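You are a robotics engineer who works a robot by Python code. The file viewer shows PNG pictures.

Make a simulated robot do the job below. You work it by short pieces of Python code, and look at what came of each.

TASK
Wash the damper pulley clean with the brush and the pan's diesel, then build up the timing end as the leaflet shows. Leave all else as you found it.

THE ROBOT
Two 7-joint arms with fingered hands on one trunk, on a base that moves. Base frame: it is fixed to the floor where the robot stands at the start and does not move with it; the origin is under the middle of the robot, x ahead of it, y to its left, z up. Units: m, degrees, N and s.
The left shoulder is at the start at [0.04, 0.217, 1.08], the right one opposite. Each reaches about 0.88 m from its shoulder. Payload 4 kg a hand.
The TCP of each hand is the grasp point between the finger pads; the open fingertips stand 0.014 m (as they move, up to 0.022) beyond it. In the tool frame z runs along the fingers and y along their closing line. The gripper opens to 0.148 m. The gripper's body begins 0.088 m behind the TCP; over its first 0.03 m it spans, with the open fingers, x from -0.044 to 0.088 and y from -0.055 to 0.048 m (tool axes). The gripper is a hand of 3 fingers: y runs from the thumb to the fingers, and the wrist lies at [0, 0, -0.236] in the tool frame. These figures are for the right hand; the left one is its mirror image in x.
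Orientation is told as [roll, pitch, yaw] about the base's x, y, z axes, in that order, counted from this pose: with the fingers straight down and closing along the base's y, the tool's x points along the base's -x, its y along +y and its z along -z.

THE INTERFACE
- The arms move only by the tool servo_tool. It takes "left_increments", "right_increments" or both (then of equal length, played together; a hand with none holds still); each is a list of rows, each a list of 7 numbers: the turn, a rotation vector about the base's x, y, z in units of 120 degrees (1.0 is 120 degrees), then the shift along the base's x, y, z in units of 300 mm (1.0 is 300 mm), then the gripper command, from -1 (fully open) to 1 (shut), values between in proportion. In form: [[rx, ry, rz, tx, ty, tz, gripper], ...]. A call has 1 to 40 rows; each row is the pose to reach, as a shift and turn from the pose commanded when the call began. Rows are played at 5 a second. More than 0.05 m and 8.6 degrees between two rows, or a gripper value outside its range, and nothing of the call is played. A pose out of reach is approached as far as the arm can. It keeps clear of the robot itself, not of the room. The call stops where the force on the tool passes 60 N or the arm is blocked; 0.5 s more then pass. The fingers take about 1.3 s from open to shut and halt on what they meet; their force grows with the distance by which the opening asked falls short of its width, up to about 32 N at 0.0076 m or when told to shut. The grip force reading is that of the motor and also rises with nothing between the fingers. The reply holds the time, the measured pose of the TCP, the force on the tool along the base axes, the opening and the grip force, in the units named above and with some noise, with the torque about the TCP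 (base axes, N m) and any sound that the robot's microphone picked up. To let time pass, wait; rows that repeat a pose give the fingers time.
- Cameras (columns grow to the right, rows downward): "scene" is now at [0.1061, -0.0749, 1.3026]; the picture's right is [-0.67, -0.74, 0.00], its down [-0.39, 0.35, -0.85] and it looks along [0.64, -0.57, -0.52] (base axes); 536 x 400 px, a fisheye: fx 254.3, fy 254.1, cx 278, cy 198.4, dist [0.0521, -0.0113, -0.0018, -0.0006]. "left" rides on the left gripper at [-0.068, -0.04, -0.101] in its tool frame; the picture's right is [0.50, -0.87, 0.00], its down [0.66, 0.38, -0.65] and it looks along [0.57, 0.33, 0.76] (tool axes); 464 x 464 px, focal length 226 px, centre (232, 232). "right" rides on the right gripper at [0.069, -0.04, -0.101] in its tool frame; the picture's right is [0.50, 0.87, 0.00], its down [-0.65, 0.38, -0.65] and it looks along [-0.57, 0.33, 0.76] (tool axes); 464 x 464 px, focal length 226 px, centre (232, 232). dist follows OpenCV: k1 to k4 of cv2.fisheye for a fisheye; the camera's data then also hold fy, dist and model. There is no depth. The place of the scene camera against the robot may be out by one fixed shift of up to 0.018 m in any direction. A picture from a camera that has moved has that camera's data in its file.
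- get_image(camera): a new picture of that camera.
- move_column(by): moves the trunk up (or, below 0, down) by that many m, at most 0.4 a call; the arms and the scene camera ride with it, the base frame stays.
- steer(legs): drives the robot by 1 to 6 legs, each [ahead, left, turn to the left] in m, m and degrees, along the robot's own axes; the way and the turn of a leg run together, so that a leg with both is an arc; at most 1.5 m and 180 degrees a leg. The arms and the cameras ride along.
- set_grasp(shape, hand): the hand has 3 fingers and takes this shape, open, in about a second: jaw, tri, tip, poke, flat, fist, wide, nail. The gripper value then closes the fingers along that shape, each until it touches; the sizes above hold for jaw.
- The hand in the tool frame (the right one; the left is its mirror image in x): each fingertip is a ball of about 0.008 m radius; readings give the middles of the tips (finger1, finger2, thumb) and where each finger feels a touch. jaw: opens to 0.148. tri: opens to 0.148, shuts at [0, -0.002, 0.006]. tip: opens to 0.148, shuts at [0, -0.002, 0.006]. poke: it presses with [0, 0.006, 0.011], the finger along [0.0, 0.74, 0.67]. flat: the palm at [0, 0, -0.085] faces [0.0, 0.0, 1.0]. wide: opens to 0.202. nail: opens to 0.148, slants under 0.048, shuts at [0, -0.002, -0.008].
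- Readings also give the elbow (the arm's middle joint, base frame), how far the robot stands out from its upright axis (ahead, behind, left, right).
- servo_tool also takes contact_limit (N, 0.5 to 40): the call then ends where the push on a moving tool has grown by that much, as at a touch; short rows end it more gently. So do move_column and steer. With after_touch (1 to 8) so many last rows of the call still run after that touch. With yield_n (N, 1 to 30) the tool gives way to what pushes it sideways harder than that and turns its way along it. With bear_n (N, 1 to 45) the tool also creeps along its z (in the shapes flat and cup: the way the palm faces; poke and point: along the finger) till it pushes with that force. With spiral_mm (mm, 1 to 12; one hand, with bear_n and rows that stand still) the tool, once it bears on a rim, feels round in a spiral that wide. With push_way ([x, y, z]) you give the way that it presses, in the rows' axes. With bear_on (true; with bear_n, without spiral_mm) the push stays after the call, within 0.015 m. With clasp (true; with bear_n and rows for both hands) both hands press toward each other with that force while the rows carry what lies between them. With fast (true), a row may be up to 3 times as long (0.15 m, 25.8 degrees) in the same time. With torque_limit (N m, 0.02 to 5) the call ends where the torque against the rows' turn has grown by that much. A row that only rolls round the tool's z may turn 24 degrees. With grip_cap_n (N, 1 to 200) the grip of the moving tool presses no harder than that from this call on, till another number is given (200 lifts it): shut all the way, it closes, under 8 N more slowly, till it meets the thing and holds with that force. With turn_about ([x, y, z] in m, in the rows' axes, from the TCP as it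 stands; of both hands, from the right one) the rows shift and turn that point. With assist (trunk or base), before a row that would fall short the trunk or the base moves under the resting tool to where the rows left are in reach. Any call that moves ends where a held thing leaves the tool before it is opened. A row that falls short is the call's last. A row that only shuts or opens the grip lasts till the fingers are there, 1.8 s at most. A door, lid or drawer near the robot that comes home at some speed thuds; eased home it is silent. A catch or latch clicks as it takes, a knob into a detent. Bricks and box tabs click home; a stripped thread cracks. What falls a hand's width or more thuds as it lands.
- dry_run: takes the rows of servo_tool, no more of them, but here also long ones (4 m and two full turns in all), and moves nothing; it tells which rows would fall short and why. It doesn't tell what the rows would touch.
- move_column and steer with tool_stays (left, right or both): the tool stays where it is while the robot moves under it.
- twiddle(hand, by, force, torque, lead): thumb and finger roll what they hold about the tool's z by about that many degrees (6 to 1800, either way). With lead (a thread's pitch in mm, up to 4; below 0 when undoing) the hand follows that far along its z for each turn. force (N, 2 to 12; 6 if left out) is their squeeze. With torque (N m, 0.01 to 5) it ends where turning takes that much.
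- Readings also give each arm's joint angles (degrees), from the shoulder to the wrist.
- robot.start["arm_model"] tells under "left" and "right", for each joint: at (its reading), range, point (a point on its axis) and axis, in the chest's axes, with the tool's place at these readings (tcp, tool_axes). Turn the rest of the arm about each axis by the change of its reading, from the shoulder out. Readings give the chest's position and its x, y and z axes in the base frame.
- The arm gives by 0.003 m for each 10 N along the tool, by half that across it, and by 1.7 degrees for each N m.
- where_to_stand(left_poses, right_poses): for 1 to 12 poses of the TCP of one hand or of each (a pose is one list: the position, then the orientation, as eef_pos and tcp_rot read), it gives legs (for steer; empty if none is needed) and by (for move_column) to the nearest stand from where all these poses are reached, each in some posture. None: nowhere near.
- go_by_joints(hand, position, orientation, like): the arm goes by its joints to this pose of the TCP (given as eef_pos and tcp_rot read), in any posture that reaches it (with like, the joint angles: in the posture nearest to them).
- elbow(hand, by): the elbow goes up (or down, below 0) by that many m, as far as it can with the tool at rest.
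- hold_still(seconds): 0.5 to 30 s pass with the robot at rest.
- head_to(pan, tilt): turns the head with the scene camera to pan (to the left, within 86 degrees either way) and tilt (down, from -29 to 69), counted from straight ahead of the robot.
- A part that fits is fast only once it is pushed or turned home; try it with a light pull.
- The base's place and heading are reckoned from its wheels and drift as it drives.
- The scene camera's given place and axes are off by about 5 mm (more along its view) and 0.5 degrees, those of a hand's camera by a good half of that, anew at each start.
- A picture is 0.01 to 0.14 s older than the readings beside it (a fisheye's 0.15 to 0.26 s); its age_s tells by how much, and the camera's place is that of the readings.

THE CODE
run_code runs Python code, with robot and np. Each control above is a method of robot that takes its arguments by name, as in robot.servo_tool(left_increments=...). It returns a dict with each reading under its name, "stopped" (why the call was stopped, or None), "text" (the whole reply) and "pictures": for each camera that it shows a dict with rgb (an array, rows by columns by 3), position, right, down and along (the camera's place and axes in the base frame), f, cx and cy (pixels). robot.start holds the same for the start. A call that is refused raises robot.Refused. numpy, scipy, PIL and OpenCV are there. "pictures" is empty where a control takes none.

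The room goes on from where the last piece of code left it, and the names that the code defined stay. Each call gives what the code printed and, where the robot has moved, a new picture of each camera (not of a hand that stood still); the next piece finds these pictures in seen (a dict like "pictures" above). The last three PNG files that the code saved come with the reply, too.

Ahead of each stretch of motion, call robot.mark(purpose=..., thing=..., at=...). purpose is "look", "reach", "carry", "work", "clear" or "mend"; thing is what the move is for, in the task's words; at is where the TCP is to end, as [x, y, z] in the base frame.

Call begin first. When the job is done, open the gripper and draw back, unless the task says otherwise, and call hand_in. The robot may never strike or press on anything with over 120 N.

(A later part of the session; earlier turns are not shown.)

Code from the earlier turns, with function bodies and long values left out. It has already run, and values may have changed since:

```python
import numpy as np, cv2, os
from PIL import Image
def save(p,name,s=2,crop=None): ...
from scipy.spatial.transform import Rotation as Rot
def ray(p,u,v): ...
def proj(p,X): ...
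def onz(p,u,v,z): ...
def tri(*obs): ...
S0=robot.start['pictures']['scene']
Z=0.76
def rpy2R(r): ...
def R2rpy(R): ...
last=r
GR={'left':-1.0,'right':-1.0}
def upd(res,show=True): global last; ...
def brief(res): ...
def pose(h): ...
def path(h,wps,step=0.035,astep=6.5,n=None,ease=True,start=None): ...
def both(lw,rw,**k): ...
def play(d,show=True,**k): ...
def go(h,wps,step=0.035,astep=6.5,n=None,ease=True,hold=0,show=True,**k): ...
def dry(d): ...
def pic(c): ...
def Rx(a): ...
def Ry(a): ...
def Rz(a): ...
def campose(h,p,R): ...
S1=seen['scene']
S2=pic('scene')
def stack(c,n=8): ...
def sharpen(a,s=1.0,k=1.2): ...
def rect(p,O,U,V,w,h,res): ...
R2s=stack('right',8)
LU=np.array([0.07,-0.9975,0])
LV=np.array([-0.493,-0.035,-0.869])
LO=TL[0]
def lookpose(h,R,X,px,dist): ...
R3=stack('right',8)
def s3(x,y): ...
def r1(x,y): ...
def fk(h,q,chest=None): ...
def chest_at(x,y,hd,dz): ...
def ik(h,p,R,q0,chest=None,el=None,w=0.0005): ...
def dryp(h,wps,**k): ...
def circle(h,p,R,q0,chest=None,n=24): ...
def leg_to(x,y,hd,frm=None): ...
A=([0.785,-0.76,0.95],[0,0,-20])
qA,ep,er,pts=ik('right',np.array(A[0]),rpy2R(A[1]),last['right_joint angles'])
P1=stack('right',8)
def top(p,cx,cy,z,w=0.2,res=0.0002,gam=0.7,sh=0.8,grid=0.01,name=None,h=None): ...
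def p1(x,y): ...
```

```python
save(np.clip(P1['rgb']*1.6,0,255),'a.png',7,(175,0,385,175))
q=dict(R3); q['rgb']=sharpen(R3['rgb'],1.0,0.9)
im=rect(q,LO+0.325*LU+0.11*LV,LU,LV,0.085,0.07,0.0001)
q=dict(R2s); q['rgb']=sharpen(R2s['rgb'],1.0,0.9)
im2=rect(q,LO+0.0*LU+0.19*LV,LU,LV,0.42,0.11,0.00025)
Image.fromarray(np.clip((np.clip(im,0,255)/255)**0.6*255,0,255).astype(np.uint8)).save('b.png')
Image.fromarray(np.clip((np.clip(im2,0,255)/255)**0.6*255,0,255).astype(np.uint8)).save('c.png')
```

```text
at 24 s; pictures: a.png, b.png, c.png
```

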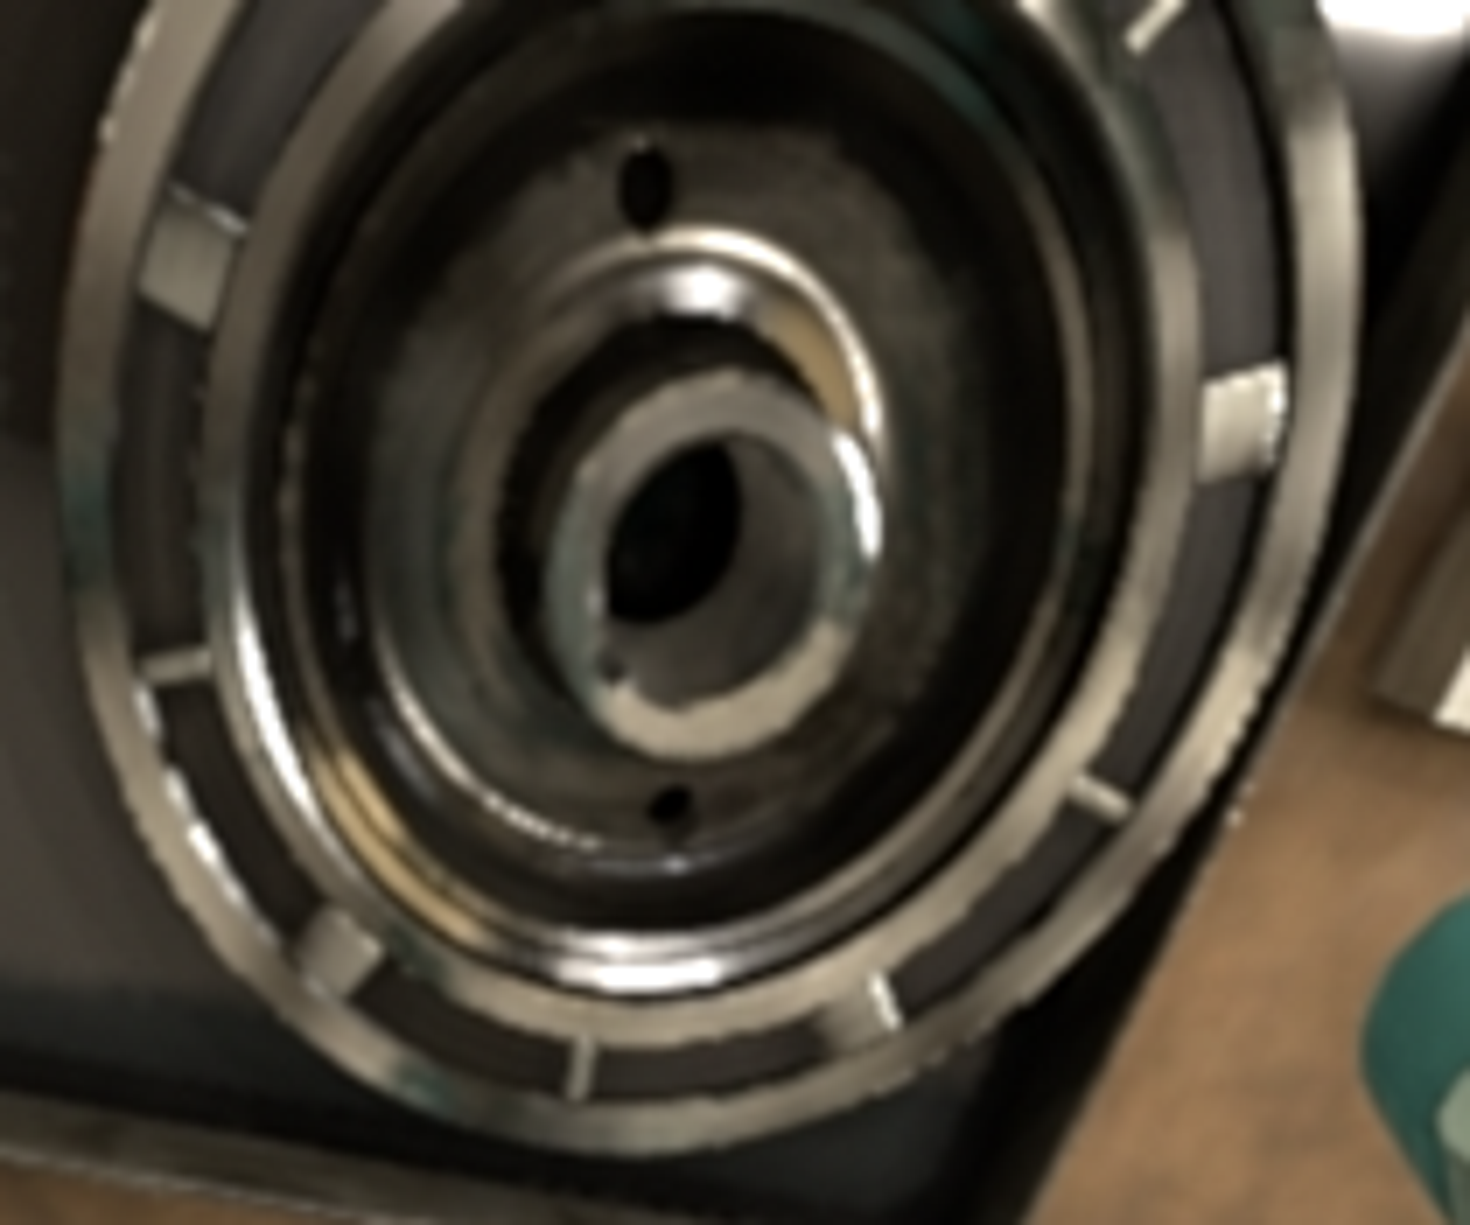

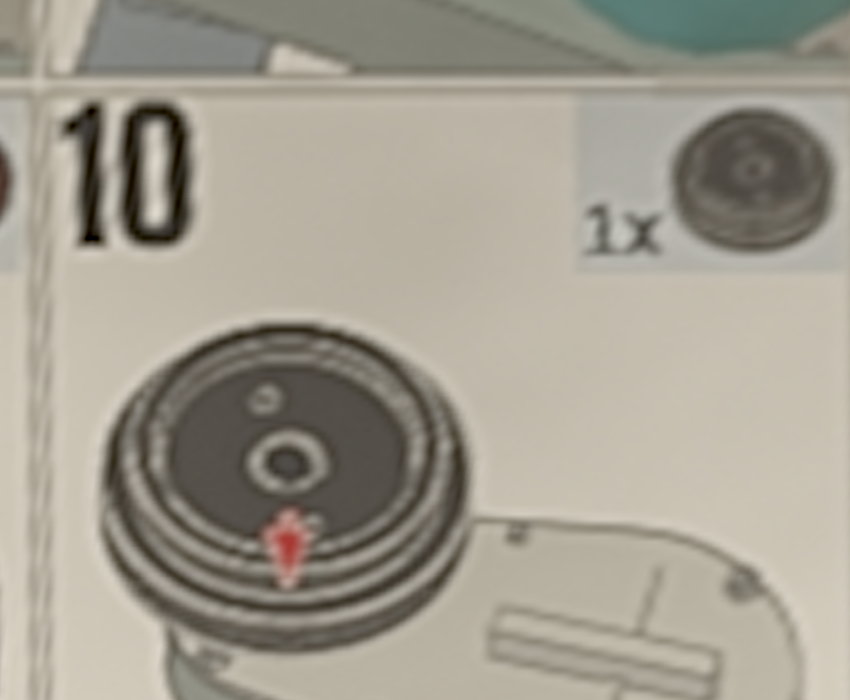

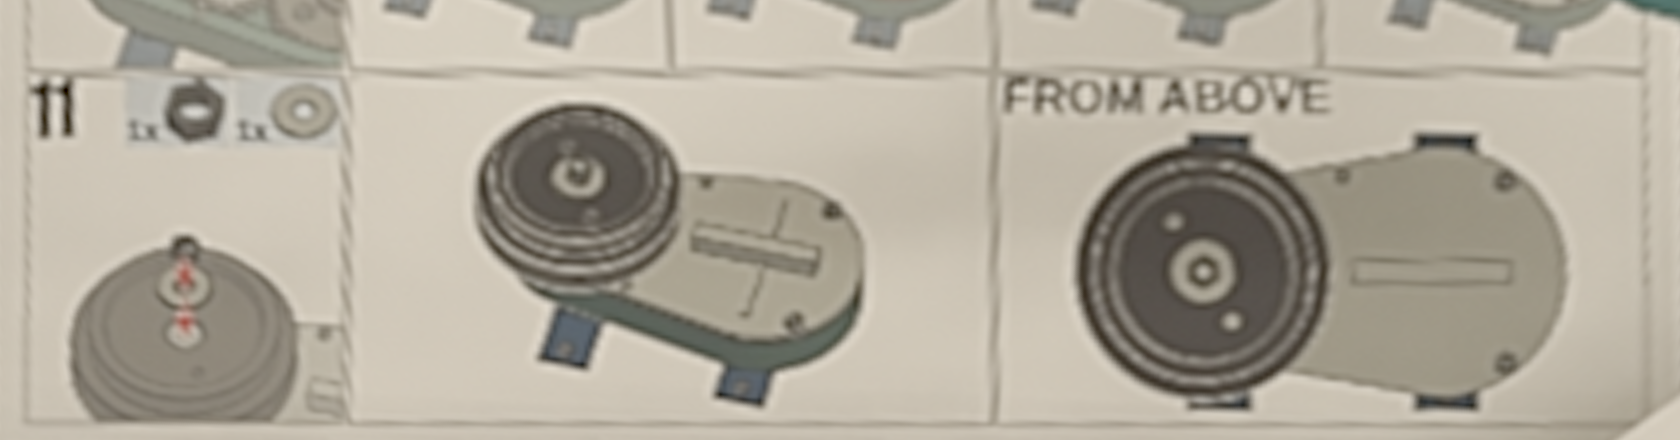

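```python
robot.mark(purpose="look", thing="damper pulley", at=[0.728,-0.733,0.895])
go('right',[([0.728,-0.733,0.895],[0,0,-25])],step=0.025)
P2=stack('right',8)
save(np.clip((sharpen(P2['rgb'],1,0.6)/255)**0.65*255,0,255),'a.png',4.5,(70,0,400,280))
```

```text
t 25.3 stopped: None
  left [0.1388, -0.0261, 1.1604] [-0.2, 0.0, 24.7] F [0.2, 0.0, -0.3] T [0.01, 0.01, -0.02] w 0.1478 gf 0.0 q [130.6, 91.0, -88.3, 137.9, -127.3, 160.3, -105.6] el [-0.0821, 0.0714, 1.2569]
  right [0.7254, -0.7341, 0.8949] [0.5, -0.3, -25.0] F [0.5, -0.3, 0.0] T [0.0, 0.0, 0.0] w 0.1478 gf 0.0 q [60.6, -1.9, 69.4, 89.1, 71.2, 135.4, 12.2] el [0.535, -0.5354, 1.0698]
  | right joints allow a turn about the tool's z of: [170.0, -200.0]
  | robot x, y, heading: [0.1096, -0.4805, 24.7]
  | chest position: [0.1118, -0.478, 1.2385]
at 25 s; pictures: scene, right, a.png
```

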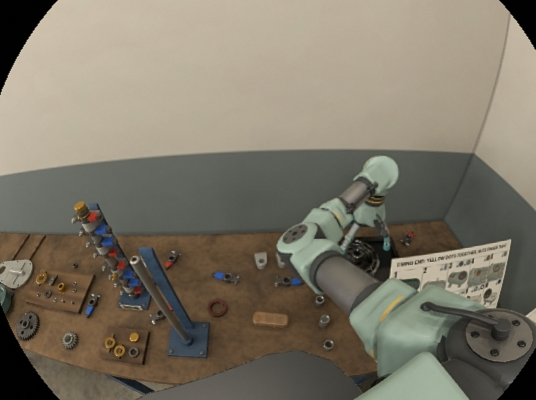

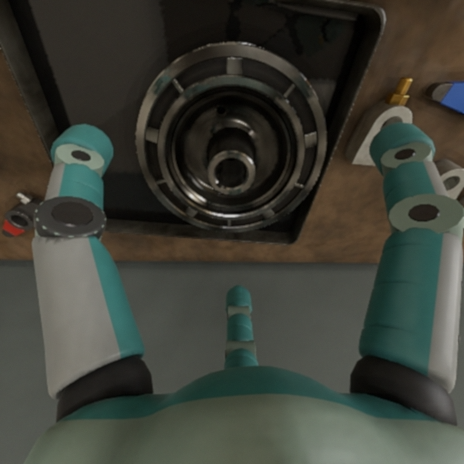

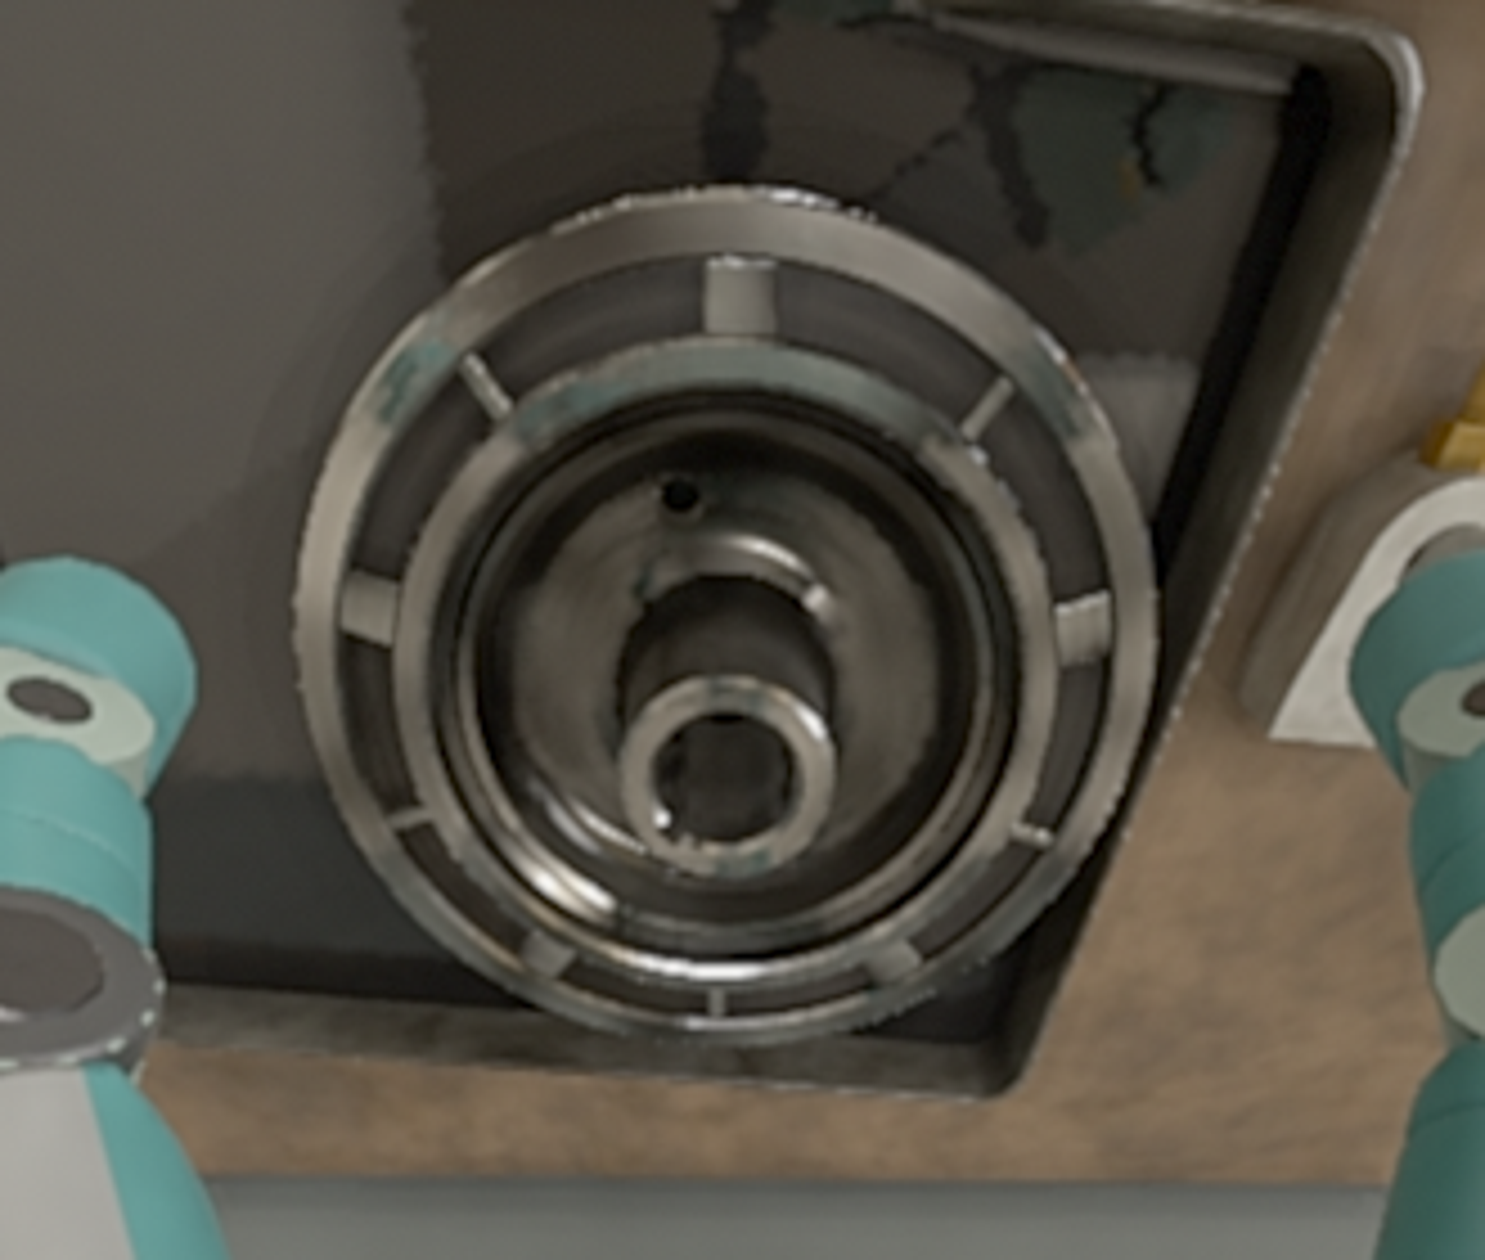

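```python
def p1(x,y): return (P1,60+x/4-0.5,y/4-0.5)
def p2(x,y): return (P2,70+x/4.5-0.5,y/4.5-0.5)
for n,a,b in [('thin far',(793,610),(717,1000)),('thick R',(567,152),(368,608)),('thick L',(1170,240),(1085,628)),('thinR',(562,380),(412,820)),('thinL',(1088,457),(1032,833)),('thin nearL',(1120,15),(990,405)),('hole',(828,105),(680,495)),('hub',(866,320),(728,775)),('panBL',(1012,750),(1012,1092))]:
    print(n,tri(p1(*a),p2(*b)))
def fitcircle(P):
    P=np.array(P)[:,:2]; A=np.c_[2*P,np.ones(len(P))]; s=np.linalg.lstsq(A,(P**2).sum(1),rcond=None)[0]
    r=np.sqrt(s[2]+s[0]**2+s[1]**2); return s[:2],r,np.abs(np.linalg.norm(P-s[:2],axis=1)-r).max()
for z in (0.81,0.815,0.82):
    print(z,'outer',fitcircle([onz(*p2(*a),z) for a in ((297,630),(1158,640),(735,190),(720,1045),(400,350),(1065,350))]),fitcircle([onz(*p1(*a),z) for a in ((493,240),(1240,170),(820,660),(560,490),(1130,520))]))
for z in (0.83,0.835,0.84):
    print(z,'hub',fitcircle([onz(*p2(*a),z) for a in ((620,775),(836,770),(730,675),(725,878))]),fitcircle([onz(*p2(*a),z) for a in ((653,775),(802,770),(730,705),(728,845))]))
```

```text
thin far (array([ 0.7938, -0.7316,  0.8125]), [0.0006, 0.0006])
thick R (array([ 0.7117, -0.7989,  0.8122]), [0.0006, 0.0006])
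thick L (array([ 0.7039, -0.6739,  0.8142]), [0.0004, 0.0004])
thinR (array([ 0.7513, -0.796 ,  0.8145]), [0.0002, 0.0002])
thinL (array([ 0.7456, -0.6708,  0.8117]), [0.0005, 0.0005])
thin nearL (array([ 0.6737, -0.6969,  0.8049]), [0.0003, 0.0003])
hole (array([ 0.6949, -0.7465,  0.7874]), [0.0002, 0.0002])
hub (array([ 0.7266, -0.7352,  0.8345]), [0.0001, 0.0001])
panBL (array([ 0.8304, -0.6495,  0.7979]), [0.0001, 0.0001])
0.81 outer (array([ 0.7299, -0.7345]), np.float64(0.07949308998101967), np.float64(0.0005114885136602021)) (array([ 0.7297, -0.7309]), np.float64(0.08009158828657442), np.float64(0.0031286473572432194))
0.815 outer (array([ 0.7277, -0.7347]), np.float64(0.07735847424576021), np.float64(0.0004977535911657449)) (array([ 0.7292, -0.7318]), np.float64(0.07842786605377731), np.float64(0.0030636567598806563))
0.82 outer (array([ 0.7254, -0.7349]), np.float64(0.07522385851049804), np.float64(0.0004840186686698028)) (array([ 0.7288, -0.7327]), np.float64(0.07676414382098704), np.float64(0.002998666162513569))
0.83 hub (array([ 0.7304, -0.7348]), np.float64(0.019270413432502843), np.float64(0.00016458224335907587)) (array([ 0.7294, -0.735 ]), np.float64(0.013243668550495531), np.float64(9.142793418679372e-05))
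0.835 hub (array([ 0.7279, -0.7351]), np.float64(0.01869067776965693), np.float64(0.0001596309123389171)) (array([ 0.7269, -0.7352]), np.float64(0.012845242902194381), np.float64(8.867739462373701e-05))
0.84 hub (array([ 0.7253, -0.7353]), np.float64(0.018110942106846196), np.float64(0.00015467958128769985)) (array([ 0.7244, -0.7355]), np.float64(0.012446817253841558), np.float64(8.59268550998226e-05))
at 25 s; pictures: none, as the robot has not moved
```

```python
robot.mark(purpose="reach", thing="damper pulley", at=[0.728,-0.7345,0.797])
res=upd(robot.set_grasp(shape='wide',hand='right'),False); GR['right']=-1
print(res['right_fingertips'],res['right_gripper_width'])
res=go('right',[([0.728,-0.7345,0.845],[0,0,8],-0.76)],step=0.02)
print(res['right_fingertips'],res['right_gripper_width'])
```

```text
[[0.0949, 0.0558, -0.011], [-0.0953, 0.0558, -0.0108], [0.0, -0.1092, -0.014]] 0.2021
t 28.4 stopped: None
  left [0.1389, -0.0263, 1.1605] [-0.2, 0.0, 24.7] F [-0.2, 0.4, -0.2] T [0.0, -0.01, -0.04] w 0.1478 gf 0.0 q [130.6, 91.0, -88.3, 137.9, -127.3, 160.3, -105.6] el [-0.0821, 0.0714, 1.2569]
  right [0.7285, -0.7344, 0.8431] [0.0, 0.3, 7.9] F [-0.1, 0.1, 0.3] T [0.0, -0.01, 0.01] w 0.1765 gf 0.0 q [55.9, -1.5, 70.3, 83.9, 81.3, 127.3, -11.0] el [0.5228, -0.5498, 1.0439]
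  | right joints allow a turn about the tool's z of: [190.0, -160.0]
  | robot x, y, heading: [0.1096, -0.4805, 24.7]
  | chest position: [0.1118, -0.4782, 1.2385]
[[0.0842, 0.0481, -0.0032], [-0.0846, 0.0488, -0.0034], [-0.0004, -0.0962, -0.0035]] 0.1765
at 28 s; pictures: scene, right
```

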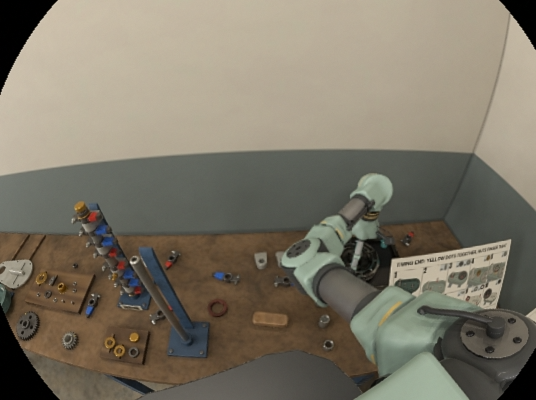

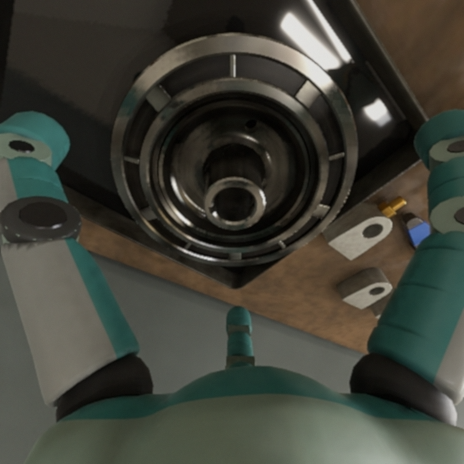

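```python
P3=stack('right',6)
res=go('right',[([0.728,-0.7345,0.801],[0,0,8],-0.76)],step=0.015,contact_limit=6)
if not res['stopped']:
    res=go('right',[(None,None,-0.55),(None,None,0.0)],n=4,hold=3)
    print(res['text'])
```

```text
t 30.6 stopped: None
  left [0.1389, -0.0263, 1.1605] [-0.2, 0.0, 24.7] F [0.0, -0.6, -0.5] T [-0.01, -0.01, 0.01] w 0.1478 gf 0.0 q [130.6, 91.0, -88.3, 137.9, -127.3, 160.3, -105.6] el [-0.0821, 0.0714, 1.2569]
  right [0.7298, -0.7344, 0.8014] [-0.3, -0.1, 7.9] F [-0.2, 0.5, 0.2] T [0.03, 0.01, -0.02] w 0.1763 gf 0.0 q [50.9, -0.6, 69.4, 79.6, 90.8, 121.7, -3.2] el [0.5105, -0.5627, 1.0187]
  | right joints allow a turn about the tool's z of: [170.0, -170.0]
  | robot x, y, heading: [0.1096, -0.4805, 24.7]
  | chest position: [0.1118, -0.4782, 1.2385]
t 32.8 stopped: None
  left [0.1388, -0.0264, 1.1606] [-0.2, 0.0, 24.7] F [-0.3, -0.9, 0.9] T [-0.01, -0.03, -0.02] w 0.1478 gf 0.1 q [130.6, 90.9, -88.4, 137.8, -127.3, 160.2, -105.6] el [-0.0807, 0.0752, 1.2565]
  right [0.7287, -0.7358, 0.801] [-0.7, -0.2, 8.0] F [-0.4, -1.1, 0.7] T [-0.23, -0.03, 0.01] w 0.141 gf 32.3 q [50.8, -0.8, 69.1, 79.8, 90.8, 121.4, -3.0] el [0.5076, -0.5597, 1.0165]
  | right_touch: [[0.068, 0.0388, -0.0091], [-0.0669, 0.0381, -0.0087], [0.0005, -0.0828, -0.0089]]
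  | right joints allow a turn about the tool's z of: [170.0, -170.0]
  | robot x, y, heading: [0.1096, -0.4805, 24.7]
  | chest position: [0.1115, -0.4778, 1.2387]
t: 32.8
left_eef_pos: [0.1388, -0.0264, 1.1606]
left_tcp_rot: [-0.2, 0.0, 24.7]
left_ft_force: [-0.3, -0.9, 0.9]
left_mean force: [-0.06, -0.04, 0.12]
left_ft_torque: [-0.01, -0.03, -0.02]
left_gripper_width: 0.1478
left_gripper_force: 0.1
left_shape: jaw
left_fingertips: [[-0.0706, 0.0402, 0.0059], [0.0716, 0.0412, 0.0055], [-0.0002, -0.0822, 0.0059]]
left_joint angles: [130.6, 90.9, -88.4, 137.8, -127.3, 160.2, -105.6]
left_elbow: [-0.0807, 0.0752, 1.2565]
right_eef_pos: [0.7287, -0.7358, 0.801]
right_tcp_rot: [-0.7, -0.2, 8.0]
right_ft_force: [-0.4, -1.1, 0.7]
right_mean force: [-0.47, -1.68, 0.56]
right_ft_torque: [-0.23, -0.03, 0.01]
right_gripper_width: 0.141
right_gripper_force: 32.3
right_shape: wide
right_fingertips: [[0.0734, 0.041, 0.0029], [-0.0702, 0.0408, 0.0049], [0.0005, -0.0889, 0.0011]]
right_touch: [[0.068, 0.0388, -0.0091], [-0.0669, 0.0381, -0.0087], [0.0005, -0.0828, -0.0089]]
right_joint angles: [50.8, -0.8, 69.1, 79.8, 90.8, 121.4, -3.0]
right_elbow: [0.5076, -0.5597, 1.0165]
right joints allow a turn about the tool's z of: [170.0, -170.0]
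trunk travel left (down, up): [-0.41, 0.096]
robot x, y, heading: [0.1096, -0.4805, 24.7]
stands out: [0.549, 0.276, 0.651, 0.588]
chest position: [0.1115, -0.4778, 1.2387]
chest axes: [[0.908, 0.4189, -0.0029], [-0.4189, 0.908, -0.0007], [0.0024, 0.0019, 1.0]]
head pan, tilt: [-25.0, 37.9]
at 33 s; pictures: scene, right
```

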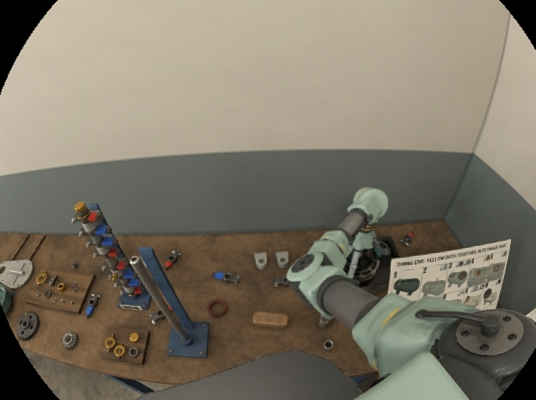

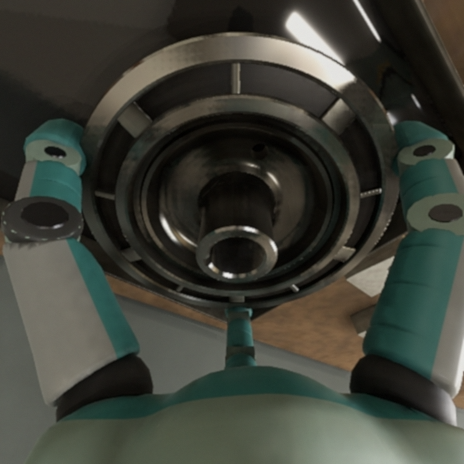

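```python
robot.mark(purpose="carry", thing="damper pulley", at=[0.728,-0.7355,0.89])
p,R=pose('right')
res=go('right',[(p+[0,0,0.02],None)],n=4,ease=False,hold=2)
print(res['right_mean force'],res['right_fingertips'],res.get('right_touch'))
```

```text
t 35.1 stopped: None
  left [0.1411, -0.028, 1.1616] [-0.2, 0.1, 24.7] F [-0.6, 0.7, -0.3] T [0.0, 0.03, 0.04] w 0.1478 gf 0.0 q [130.8, 91.1, -88.2, 138.1, -127.4, 160.6, -105.7] el [-0.0841, 0.0728, 1.2568]
  right [0.7276, -0.7337, 0.822] [0.0, -0.1, 7.9] F [0.6, 0.3, -22.2] T [0.06, -0.01, -0.02] w 0.1404 gf 32.5 q [53.2, -1.7, 70.0, 83.3, 85.8, 125.1, -8.1] el [0.5124, -0.5511, 1.0307]
  | right_touch: [[0.0684, 0.0401, -0.0092], [-0.0667, 0.0384, -0.0069], [-0.0003, -0.0832, -0.0083]]
  | right joints allow a turn about the tool's z of: [180.0, -160.0]
  | robot x, y, heading: [0.1096, -0.4805, 24.7]
  | chest position: [0.1149, -0.48, 1.2383]
[-0.11, -0.06, -22.46] [[0.0722, 0.0421, 0.0024], [-0.0713, 0.0405, 0.0046], [0.0005, -0.0889, 0.0011]] [[0.0684, 0.0401, -0.0092], [-0.0667, 0.0384, -0.0069], [-0.0003, -0.0832, -0.0083]]
at 35 s; pictures: scene, right
```

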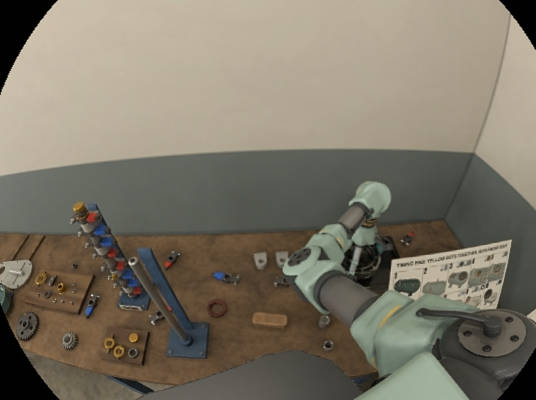

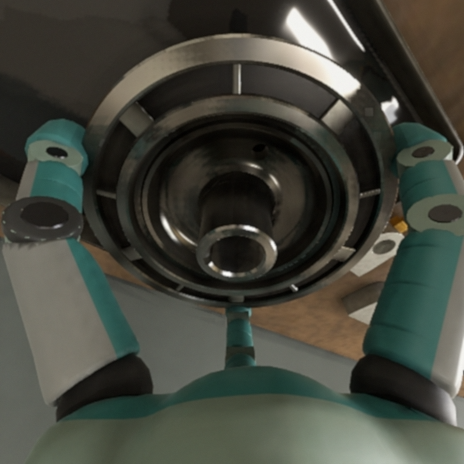

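```python
S4=seen['scene']
print('post',tri((S2,53,187),(S4,135,261),(S0,201,167)),'pattern',tri((S1,469,180),(S4,80,206)))
print('wall corner',tri((S4,474,153),(S2,372,78)))
def Rzx(z,x):
    z=np.array(z,float); z/=np.linalg.norm(z); x=np.array(x,float); x-=z*(x@z); x/=np.linalg.norm(x); return np.c_[x,np.cross(z,x),z]
def rel(a,l,z,st=None):
    bx,by,bh=last['robot x, y, heading'] if st is None else st
    return np.array([bx,by,0])+Rz(bh)@np.array([a,l,z])
def track(h,wps,q0=None,chest=None,n=30,w=0.02):
    """my own IK along the rows, least joint motion"""
    rows=path(h,wps,n=n,ease=False); p0,Ra=pose(h); q=np.array(last[h+'_joint angles'] if q0 is None else q0,float); out=[]
    for i,rw in enumerate(rows):
        p=p0+np.array(rw[3:6])*0.3; R=Rot.from_rotvec(np.radians(np.array(rw[:3])*120)).as_matrix()@Ra
        q,ep,er,pts=ik(h,p,R,q,chest,w=0.002); out.append(q)
        print(i,p.round(2),R[:,2].round(2),q.round(),round(ep,3),round(er,1),'el',pts[3].round(2),'wr',pts[5].round(2))
    return out
p,R=pose('right')
def turn_to(R,z):
    z=np.array(z,float)/np.linalg.norm(z); a=np.cross(R[:,2],z); ang=np.arctan2(np.linalg.norm(a),R[:,2]@z)
    return Rot.from_rotvec(a/(np.linalg.norm(a)+1e-12)*ang).as_matrix()@R
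Ra=turn_to(R,[0.9,-0.42,0.05]); Rb=turn_to(Ra,[0.85,0.25,0.45]); Rc=turn_to(Rb,Rz(25)@np.array([0.3,0.95,0.1]))
W=[([0.728,-0.735,0.95],None),([0.72,-0.72,1.08],turn_to(R,[0.5,-0.25,-0.83])),([0.75,-0.74,1.2],Ra),([0.73,-0.60,1.28],Rb),(rel(0.47,-0.17,1.22),Rc)]
dryp('right',W,step=0.045,astep=8)
track('right',W);
```

```text
post (array([ 0.471 , -0.2324,  1.1335]), [0.0008, 0.0015, 0.0013]) pattern (array([ 0.6028, -0.0206,  1.1393]), [0.0006, 0.0006])
wall corner (array([ 0.964 , -1.237 ,  1.0947]), [0.0093, 0.0093])
every row is in reach
0 [ 0.73 -0.73  0.87] [ 0.  0. -1.] [ 59.  -2.  71.  86.  77. 128. -14.] 0.0 0.0 el [ 0.53 -0.54  1.06] wr [ 0.73 -0.73  1.1 ]
1 [ 0.73 -0.73  0.91] [ 0.  0. -1.] [ 65.  -3.  73.  89.  69. 130. -19.] 0.0 0.0 el [ 0.55 -0.53  1.09] wr [ 0.73 -0.73  1.14]
2 [ 0.73 -0.73  0.95] [ 0.01 -0.   -1.  ] [ 71.  -4.  74.  91.  62. 131. -23.] 0.0 0.0 el [ 0.56 -0.52  1.13] wr [ 0.73 -0.73  1.19]
3 [ 0.73 -0.73  0.98] [ 0.13 -0.07 -0.99] [ 71.  -8.  70. 101.  65. 129. -25.] 0.0 0.0 el [ 0.55 -0.5   1.13] wr [ 0.69 -0.72  1.22]
4 [ 0.72 -0.73  1.01] [ 0.26 -0.13 -0.96] [ 70. -11.  66. 109.  69. 127. -26.] 0.0 0.0 el [ 0.53 -0.48  1.13] wr [ 0.66 -0.7   1.24]
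5 [ 0.72 -0.72  1.04] [ 0.38 -0.19 -0.91] [ 69. -14.  61. 116.  72. 126. -26.] 0.0 0.0 el [ 0.52 -0.46  1.13] wr [ 0.63 -0.68  1.26]
6 [ 0.72 -0.72  1.08] [ 0.49 -0.24 -0.84] [ 68. -16.  56. 122.  76. 124. -26.] 0.0 0.0 el [ 0.51 -0.45  1.12] wr [ 0.61 -0.66  1.27]
7 [ 0.72 -0.72  1.09] [ 0.59 -0.29 -0.76] [ 64. -16.  51. 127.  82. 122. -23.] 0.0 0.0 el [ 0.5  -0.45  1.1 ] wr [ 0.58 -0.65  1.27]
8 [ 0.73 -0.73  1.11] [ 0.68 -0.33 -0.66] [ 60. -16.  47. 131.  90. 119. -19.] 0.0 0.0 el [ 0.49 -0.46  1.08] wr [ 0.57 -0.65  1.27]
9 [ 0.73 -0.73  1.13] [ 0.76 -0.36 -0.54] [ 55. -15.  43. 134.  99. 114. -13.] 0.0 0.0 el [ 0.48 -0.47  1.05] wr [ 0.55 -0.64  1.26]
10 [ 0.74 -0.73  1.14] [ 0.82 -0.39 -0.42] [ 50. -14.  40. 136. 108. 108.  -6.] 0.0 0.0 el [ 0.47 -0.48  1.02] wr [ 0.54 -0.64  1.24]
11 [ 0.74 -0.73  1.16] [ 0.87 -0.41 -0.29] [ 45. -12.  37. 138. 117. 100.   2.] 0.0 0.0 el [ 0.46 -0.49  1.  ] wr [ 0.54 -0.64  1.23]
12 [ 0.74 -0.74  1.18] [ 0.89 -0.42 -0.15] [ 41. -11.  36. 138. 125.  89.  10.] 0.0 0.0 el [ 0.45 -0.51  0.98] wr [ 0.53 -0.64  1.21]
13 [ 0.75 -0.74  1.19] [ 0.91 -0.42 -0.01] [ 37.  -9.  35. 137. 133.  78.  17.] 0.0 0.0 el [ 0.43 -0.52  0.96] wr [ 0.53 -0.64  1.2 ]
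14 [ 0.75 -0.73  1.21] [ 0.93 -0.36  0.1 ] [ 33.  -7.  33. 138. 141.  72.  20.] 0.0 0.0 el [ 0.42 -0.54  0.95] wr [ 0.53 -0.64  1.19]
15 [ 0.74 -0.7   1.22] [ 0.95 -0.25  0.18] [ 30.  -5.  31. 140. 149.  71.  21.] 0.0 0.0 el [ 0.42 -0.56  0.94] wr [ 0.52 -0.64  1.18]
16 [ 0.74 -0.68  1.24] [ 0.96 -0.13  0.25] [ 27.  -2.  29. 141. 158.  68.  22.] 0.0 0.0 el [ 0.41 -0.58  0.93] wr [ 0.52 -0.65  1.18]
17 [ 0.74 -0.65  1.25] [ 0.95 -0.01  0.32] [ 23.   5.  24. 141. 163.  64.  30.] 0.0 0.0 el [ 0.41 -0.63  0.92] wr [ 0.51 -0.65  1.17]
18 [ 0.73 -0.63  1.26] [0.91 0.11 0.39] [ 18.  18.  16. 140. 163.  58.  47.] 0.0 0.0 el [ 0.41 -0.71  0.92] wr [ 0.52 -0.66  1.17]
19 [ 0.73 -0.6   1.28] [0.87 0.23 0.44] [ 16.  28.  10. 138. 163.  51.  61.] 0.0 0.0 el [ 0.42 -0.77  0.94] wr [ 0.53 -0.66  1.17]
20 [ 0.72 -0.59  1.27] [0.82 0.36 0.45] [ 12.  39.   6. 138. 163.  43.  74.] 0.0 0.0 el [ 0.42 -0.83  0.97] wr [ 0.53 -0.67  1.17]
21 [ 0.71 -0.57  1.27] [0.75 0.49 0.44] [  9.  47.   4. 137. 163.  34.  86.] 0.0 0.0 el [ 0.41 -0.88  1.  ] wr [ 0.53 -0.68  1.16]
22 [ 0.69 -0.55  1.26] [0.67 0.6  0.42] [  6.  54.   2. 135. 163.  25.  96.] 0.0 0.0 el [ 0.41 -0.9   1.03] wr [ 0.54 -0.7   1.16]
23 [ 0.68 -0.54  1.26] [0.58 0.71 0.4 ] [  5.  58.   1. 133. 163.  15. 104.] 0.0 0.0 el [ 0.41 -0.92  1.05] wr [ 0.54 -0.7   1.16]
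24 [ 0.67 -0.52  1.25] [0.48 0.8  0.36] [  6.  62.  -2. 131. 163.   6. 111.] 0.0 0.0 el [ 0.42 -0.93  1.07] wr [ 0.56 -0.71  1.17]
25 [ 0.66 -0.5   1.24] [0.37 0.87 0.32] [ 10.  65.  -6. 128. 163.  -4. 118.] 0.0 0.0 el [ 0.43 -0.93  1.09] wr [ 0.57 -0.71  1.17]
26 [ 0.64 -0.49  1.24] [0.25 0.93 0.27] [ 16.  66. -12. 125. 163. -13. 123.] 0.0 0.0 el [ 0.44 -0.93  1.1 ] wr [ 0.59 -0.71  1.17]
27 [ 0.63 -0.47  1.23] [0.12 0.97 0.22] [ 23.  67. -19. 122. 163. -23. 129.] 0.0 0.0 el [ 0.45 -0.93  1.11] wr [ 0.6  -0.7   1.18]
28 [ 0.62 -0.45  1.23] [-0.    0.99  0.16] [ 32.  66. -26. 118. 162. -32. 135.] 0.0 0.0 el [ 0.47 -0.91  1.12] wr [ 0.62 -0.69  1.19]
29 [ 0.61 -0.44  1.22] [-0.13  0.99  0.1 ] [ 40.  64. -32. 115. 162. -41. 141.] 0.0 0.0 el [ 0.49 -0.9   1.12] wr [ 0.64 -0.67  1.2 ]
at 35 s; pictures: scene
```

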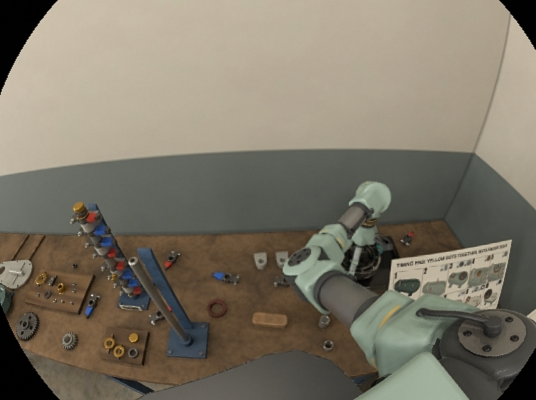

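```python
print('bench corner',onz(S4,443,221,Z))
dd=robot.dry_run(right_increments=path('right',W,step=0.045,astep=8)); print({k:v for k,v in dd.items() if k!='pictures'})
res=go('right',[([0.728,-0.745,0.93],None)],step=0.02,hold=8)
print(res['right_mean force'],res['right_fingertips'],res.get('right_touch'))
```

```text
bench corner [ 0.948  -1.2068  0.76  ]
{'stopped': None, 'text': 'every row is in reach\nright fingertips at the last pose, as now bent (base frame): [[0.662, -0.422, 1.158], [0.528, -0.444, 1.205], [0.636, -0.443, 1.304]]', 'every row is in reach': '', 'right fingertips at the last pose, as now bent (base frame)': [[0.662, -0.422, 1.158], [0.528, -0.444, 1.205], [0.636, -0.443, 1.304]]}
t 38.4 stopped: None
  left [0.1412, -0.0282, 1.1616] [-0.2, 0.1, 24.7] F [0.8, -0.5, 0.8] T [0.0, 0.02, 0.0] w 0.1478 gf 0.1 q [130.8, 91.1, -88.2, 138.1, -127.4, 160.6, -105.7] el [-0.0841, 0.0728, 1.2568]
  right [0.7275, -0.7454, 0.9311] [0.0, 0.0, 7.9] F [-0.7, 0.3, -22.4] T [0.05, -0.03, 0.02] w 0.1404 gf 31.6 q [68.1, -1.8, 73.6, 90.5, 64.6, 132.0, -23.9] el [0.5559, -0.5302, 1.1106]
  | right_touch: [[0.0684, 0.0405, -0.008], [-0.0673, 0.038, -0.0065], [0.0004, -0.0836, -0.007]]
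  | right joints allow a turn about the tool's z of: [210.0, -200.0]
  | robot x, y, heading: [0.1096, -0.4805, 24.7]
  | chest position: [0.1151, -0.4801, 1.2383]
[0.06, 0.15, -22.56] [[0.0722, 0.0421, 0.0024], [-0.0713, 0.0405, 0.0046], [0.0005, -0.0889, 0.0011]] [[0.0684, 0.0405, -0.008], [-0.0673, 0.038, -0.0065], [0.0004, -0.0836, -0.007]]
at 38 s; pictures: scene, right
```

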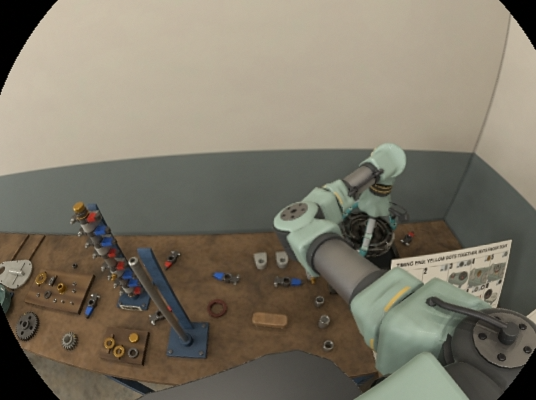

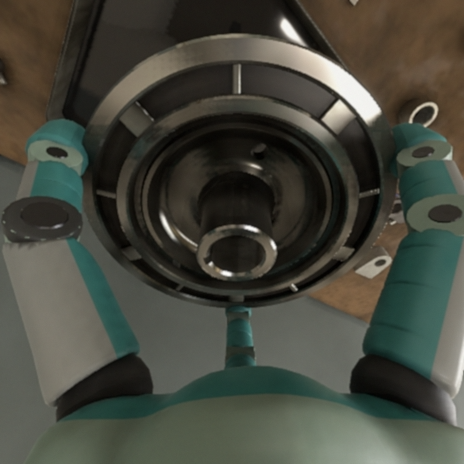

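```python
import glob
fs=sorted(glob.glob('pics/*'),key=os.path.getmtime); print(fs[-14:])
```

```text
['pics/013_right.png', 'pics/022_right.json', 'pics/107_right.json', 'pics/020_right.png', 'pics/072_right.png', 'pics/092_right.json', 'pics/010_right.png', 'pics/001_scene.json', 'pics/025_right.png', 'pics/060_left.png', 'pics/046_right.json', 'pics/000_right.json', 'pics/031_right.json', 'pics/045_right.png']
at 38 s; pictures: none, as the robot has not moved
```

```python
fs=sorted(glob.glob('pics/*_right.png')); print(fs[-5:])
ims=[np.array(Image.open(f).convert('RGB')) for f in fs[-3:]]
Image.fromarray(np.hstack([cv2.resize(((i[20:330,170:310]/255)**0.6*255).astype(np.uint8),None,fx=4,fy=4,interpolation=cv2.INTER_CUBIC) for i in ims])).save('a.png')
for i in ims[1:]:
    for nm,(y0,y1,x0,x1) in dict(tab=(55,100,215,260),hub=(222,285,195,280),tabL=(95,140,112,160)).items():
        g=lambda a:cv2.GaussianBlur(cv2.resize(cv2.cvtColor(a,cv2.COLOR_RGB2GRAY),None,fx=5,fy=5,interpolation=cv2.INTER_CUBIC),(0,0),3)
        m=cv2.matchTemplate(g(i[y0-6:y1+6,x0-6:x1+6]),g(ims[0][y0:y1,x0:x1]),cv2.TM_CCOEFF_NORMED); l=np.unravel_index(m.argmax(),m.shape); print(nm,(np.array(l)-30)/5,m.max())
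```

```text
['pics/097_right.png', 'pics/100_right.png', 'pics/102_right.png', 'pics/104_right.png', 'pics/107_right.png']
tab [0. 0.] 0.99970806
hub [0. 0.] 0.99979943
tabL [0. 0.] 0.9996864
tab [-0.4  0. ] 0.97184366
hub [-0.2 -0.2] 0.9530459
tabL [-0.2  0.2] 0.98630136
at 38 s; pictures: a.png
```

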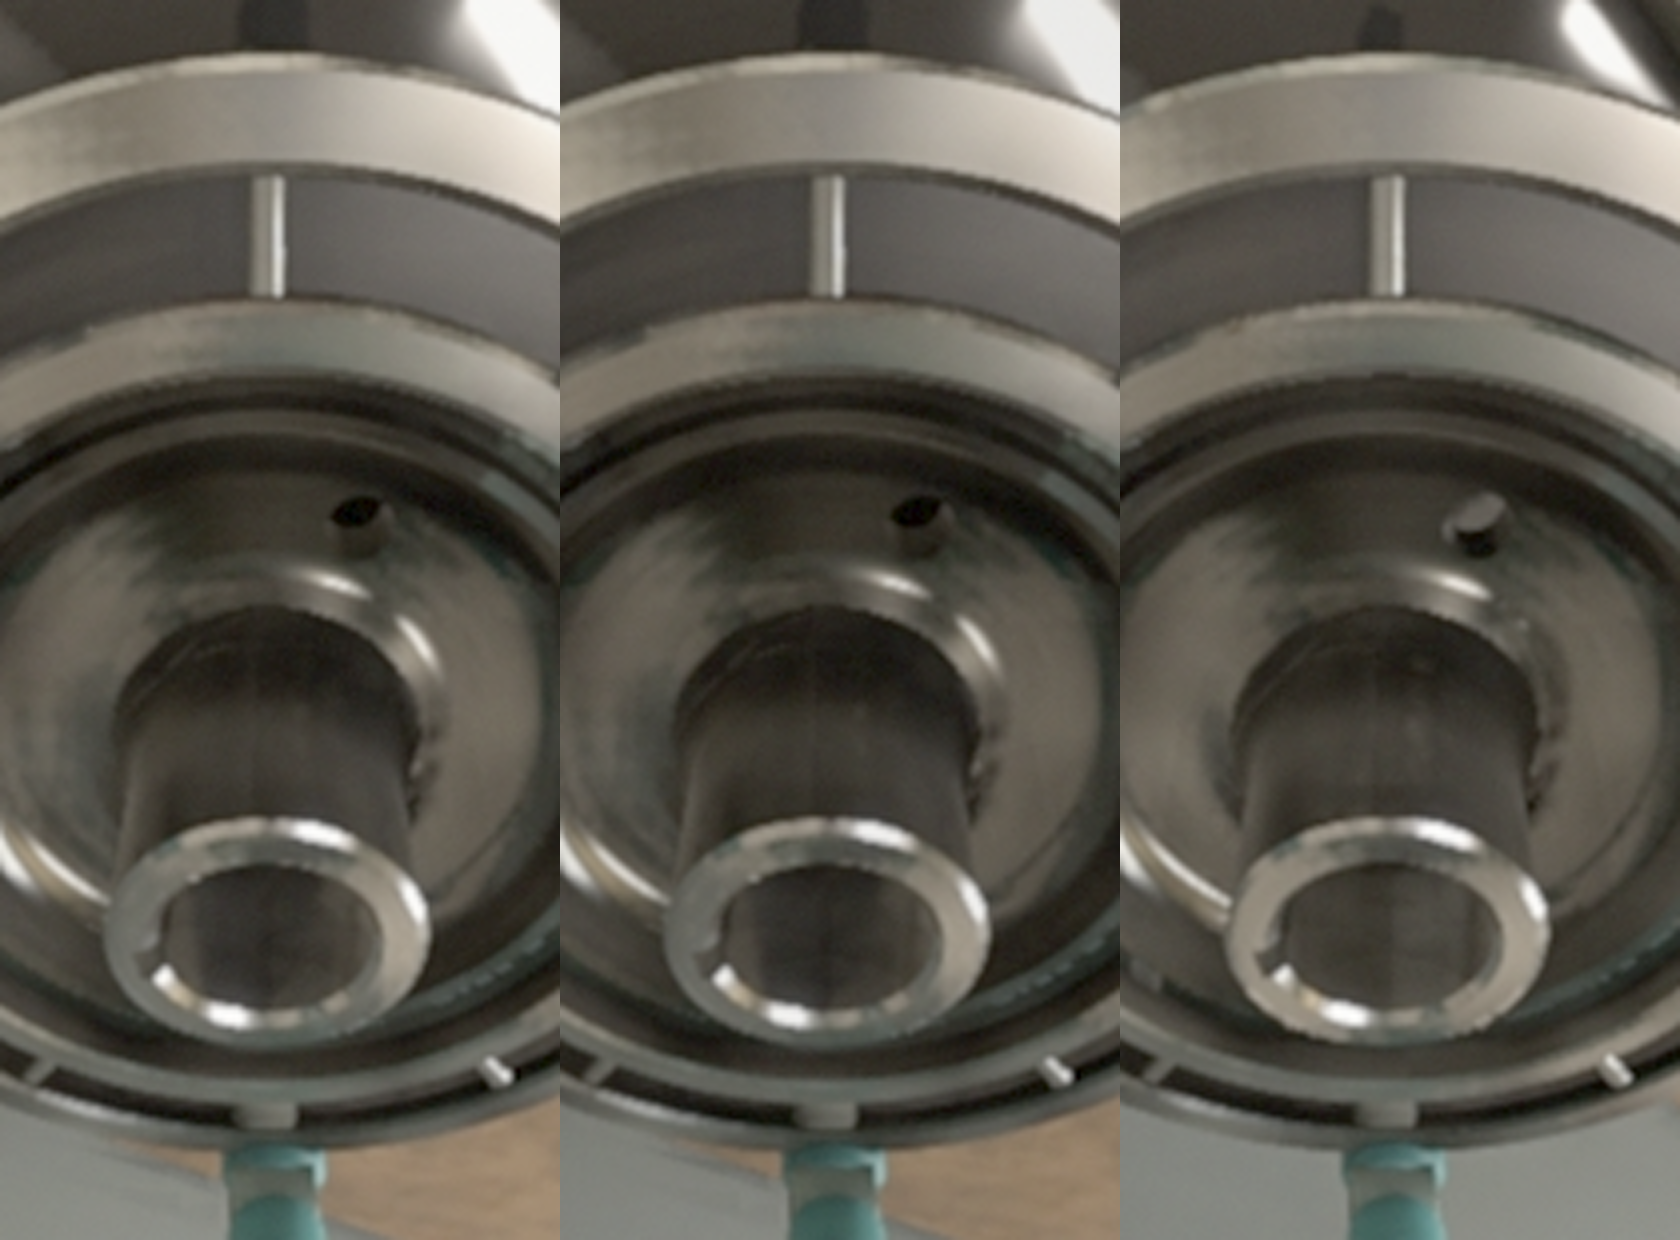

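```python
robot.mark(purpose="carry", thing="damper pulley", at=[0.58,-0.42,1.28])
upd(robot.move_column(by=0.085),False)
p,R=pose('right')
def wz(w,z,Rprev):
    Rn=turn_to(Rprev,z); return (np.array(w)+0.236*Rn[:,2],Rn)
w1=wz([0.63,-0.71,1.29],[0.6,-0.28,-0.75],R)
w2=wz([0.57,-0.69,1.29],[0.9,-0.4,0.1],w1[1])
w3=wz([0.56,-0.68,1.29],[0.86,0.2,0.45],w2[1])
w4=wz([0.617,-0.66,1.28],[-0.17,0.985,0.0],w3[1])
dryp('right',[w1,w2,w3,w4],step=0.045,astep=8)
res=go('right',[w1,w2],step=0.03,astep=5)
print(res['right_fingertips'],res.get('right_touch'))
```

```text
every row is in reach
t 45.0 stopped: None
  left [0.141, -0.0279, 1.2465] [-0.2, 0.1, 24.7] F [0.6, -0.7, 0.0] T [-0.01, -0.01, -0.02] w 0.1478 gf 0.0 q [131.1, 91.4, -88.9, 138.3, -127.2, 160.1, -105.5] el [-0.0848, 0.0725, 1.3384]
  right [0.785, -0.7854, 1.3148] [-99.6, -56.8, 74.2] F [-1.2, -0.2, -22.2] T [0.14, 0.26, -0.02] w 0.1469 gf 31.9 q [41.5, -2.0, 41.7, 130.9, 146.9, 72.5, 14.1] el [0.4749, -0.5565, 1.066]
  | right_touch: [[0.0729, 0.0423, -0.0114], [-0.0617, 0.0429, -0.005], [-0.0004, -0.0779, -0.0052]]
  | right joints allow a turn about the tool's z of: [200.0, -270.0]
  | robot x, y, heading: [0.1096, -0.4805, 24.7]
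  | chest position: [0.1139, -0.4805, 1.325]
[[0.0782, 0.0443, 0.0001], [-0.065, 0.0465, 0.0036], [-0.0002, -0.0839, 0.0043]] [[0.0729, 0.0423, -0.0114], [-0.0617, 0.0429, -0.005], [-0.0004, -0.0779, -0.0052]]
at 45 s; pictures: scene, right, left
```

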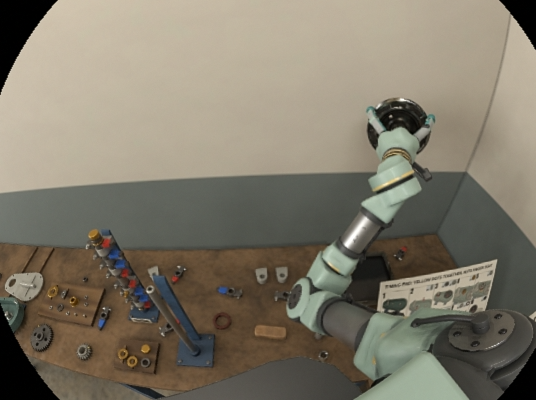

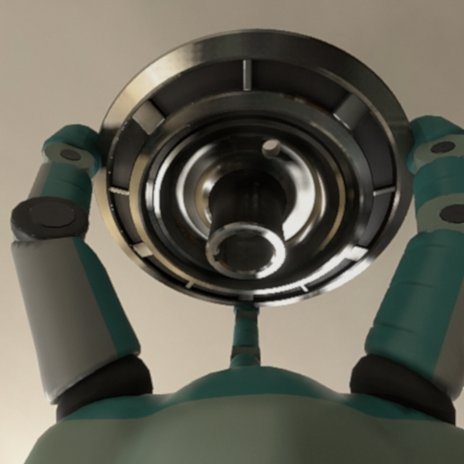

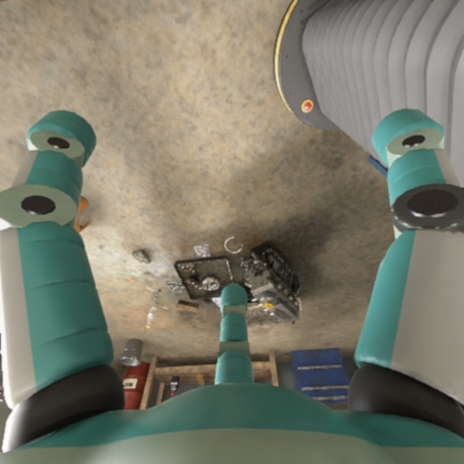

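```python
res=go('right',[w3,w4],step=0.03,astep=5)
print(res['right_fingertips'],res.get('right_touch'))
```

```text
t 51.2 stopped: None
  left [0.1399, -0.0262, 1.2469] [-0.2, 0.0, 24.7] F [-0.1, 0.6, -0.2] T [-0.03, 0.01, 0.06] w 0.1478 gf 0.0 q [131.1, 91.3, -88.9, 138.2, -127.1, 159.9, -105.3] el [-0.0848, 0.0725, 1.3384]
  right [0.5764, -0.4257, 1.2804] [-90.1, -21.2, -169.7] F [0.0, 0.4, -21.8] T [-0.3, -0.01, -0.01] w 0.1478 gf 31.9 q [37.4, 63.3, -30.9, 120.5, 150.5, -42.2, 153.8] el [0.4857, -0.8954, 1.203]
  | right_touch: [[0.0722, 0.0461, -0.0114], [-0.0642, 0.0441, -0.0052], [0.0002, -0.0768, -0.0004]]
  | right joints allow a turn about the tool's z of: [30.0, -360.0]
  | robot x, y, heading: [0.1096, -0.4805, 24.7]
  | chest position: [0.1141, -0.4778, 1.3253]
[[0.0764, 0.0479, 0.0001], [-0.0665, 0.0467, 0.0028], [0.0004, -0.0796, 0.0047]] [[0.0722, 0.0461, -0.0114], [-0.0642, 0.0441, -0.0052], [0.0002, -0.0768, -0.0004]]
at 51 s; pictures: scene, right
```

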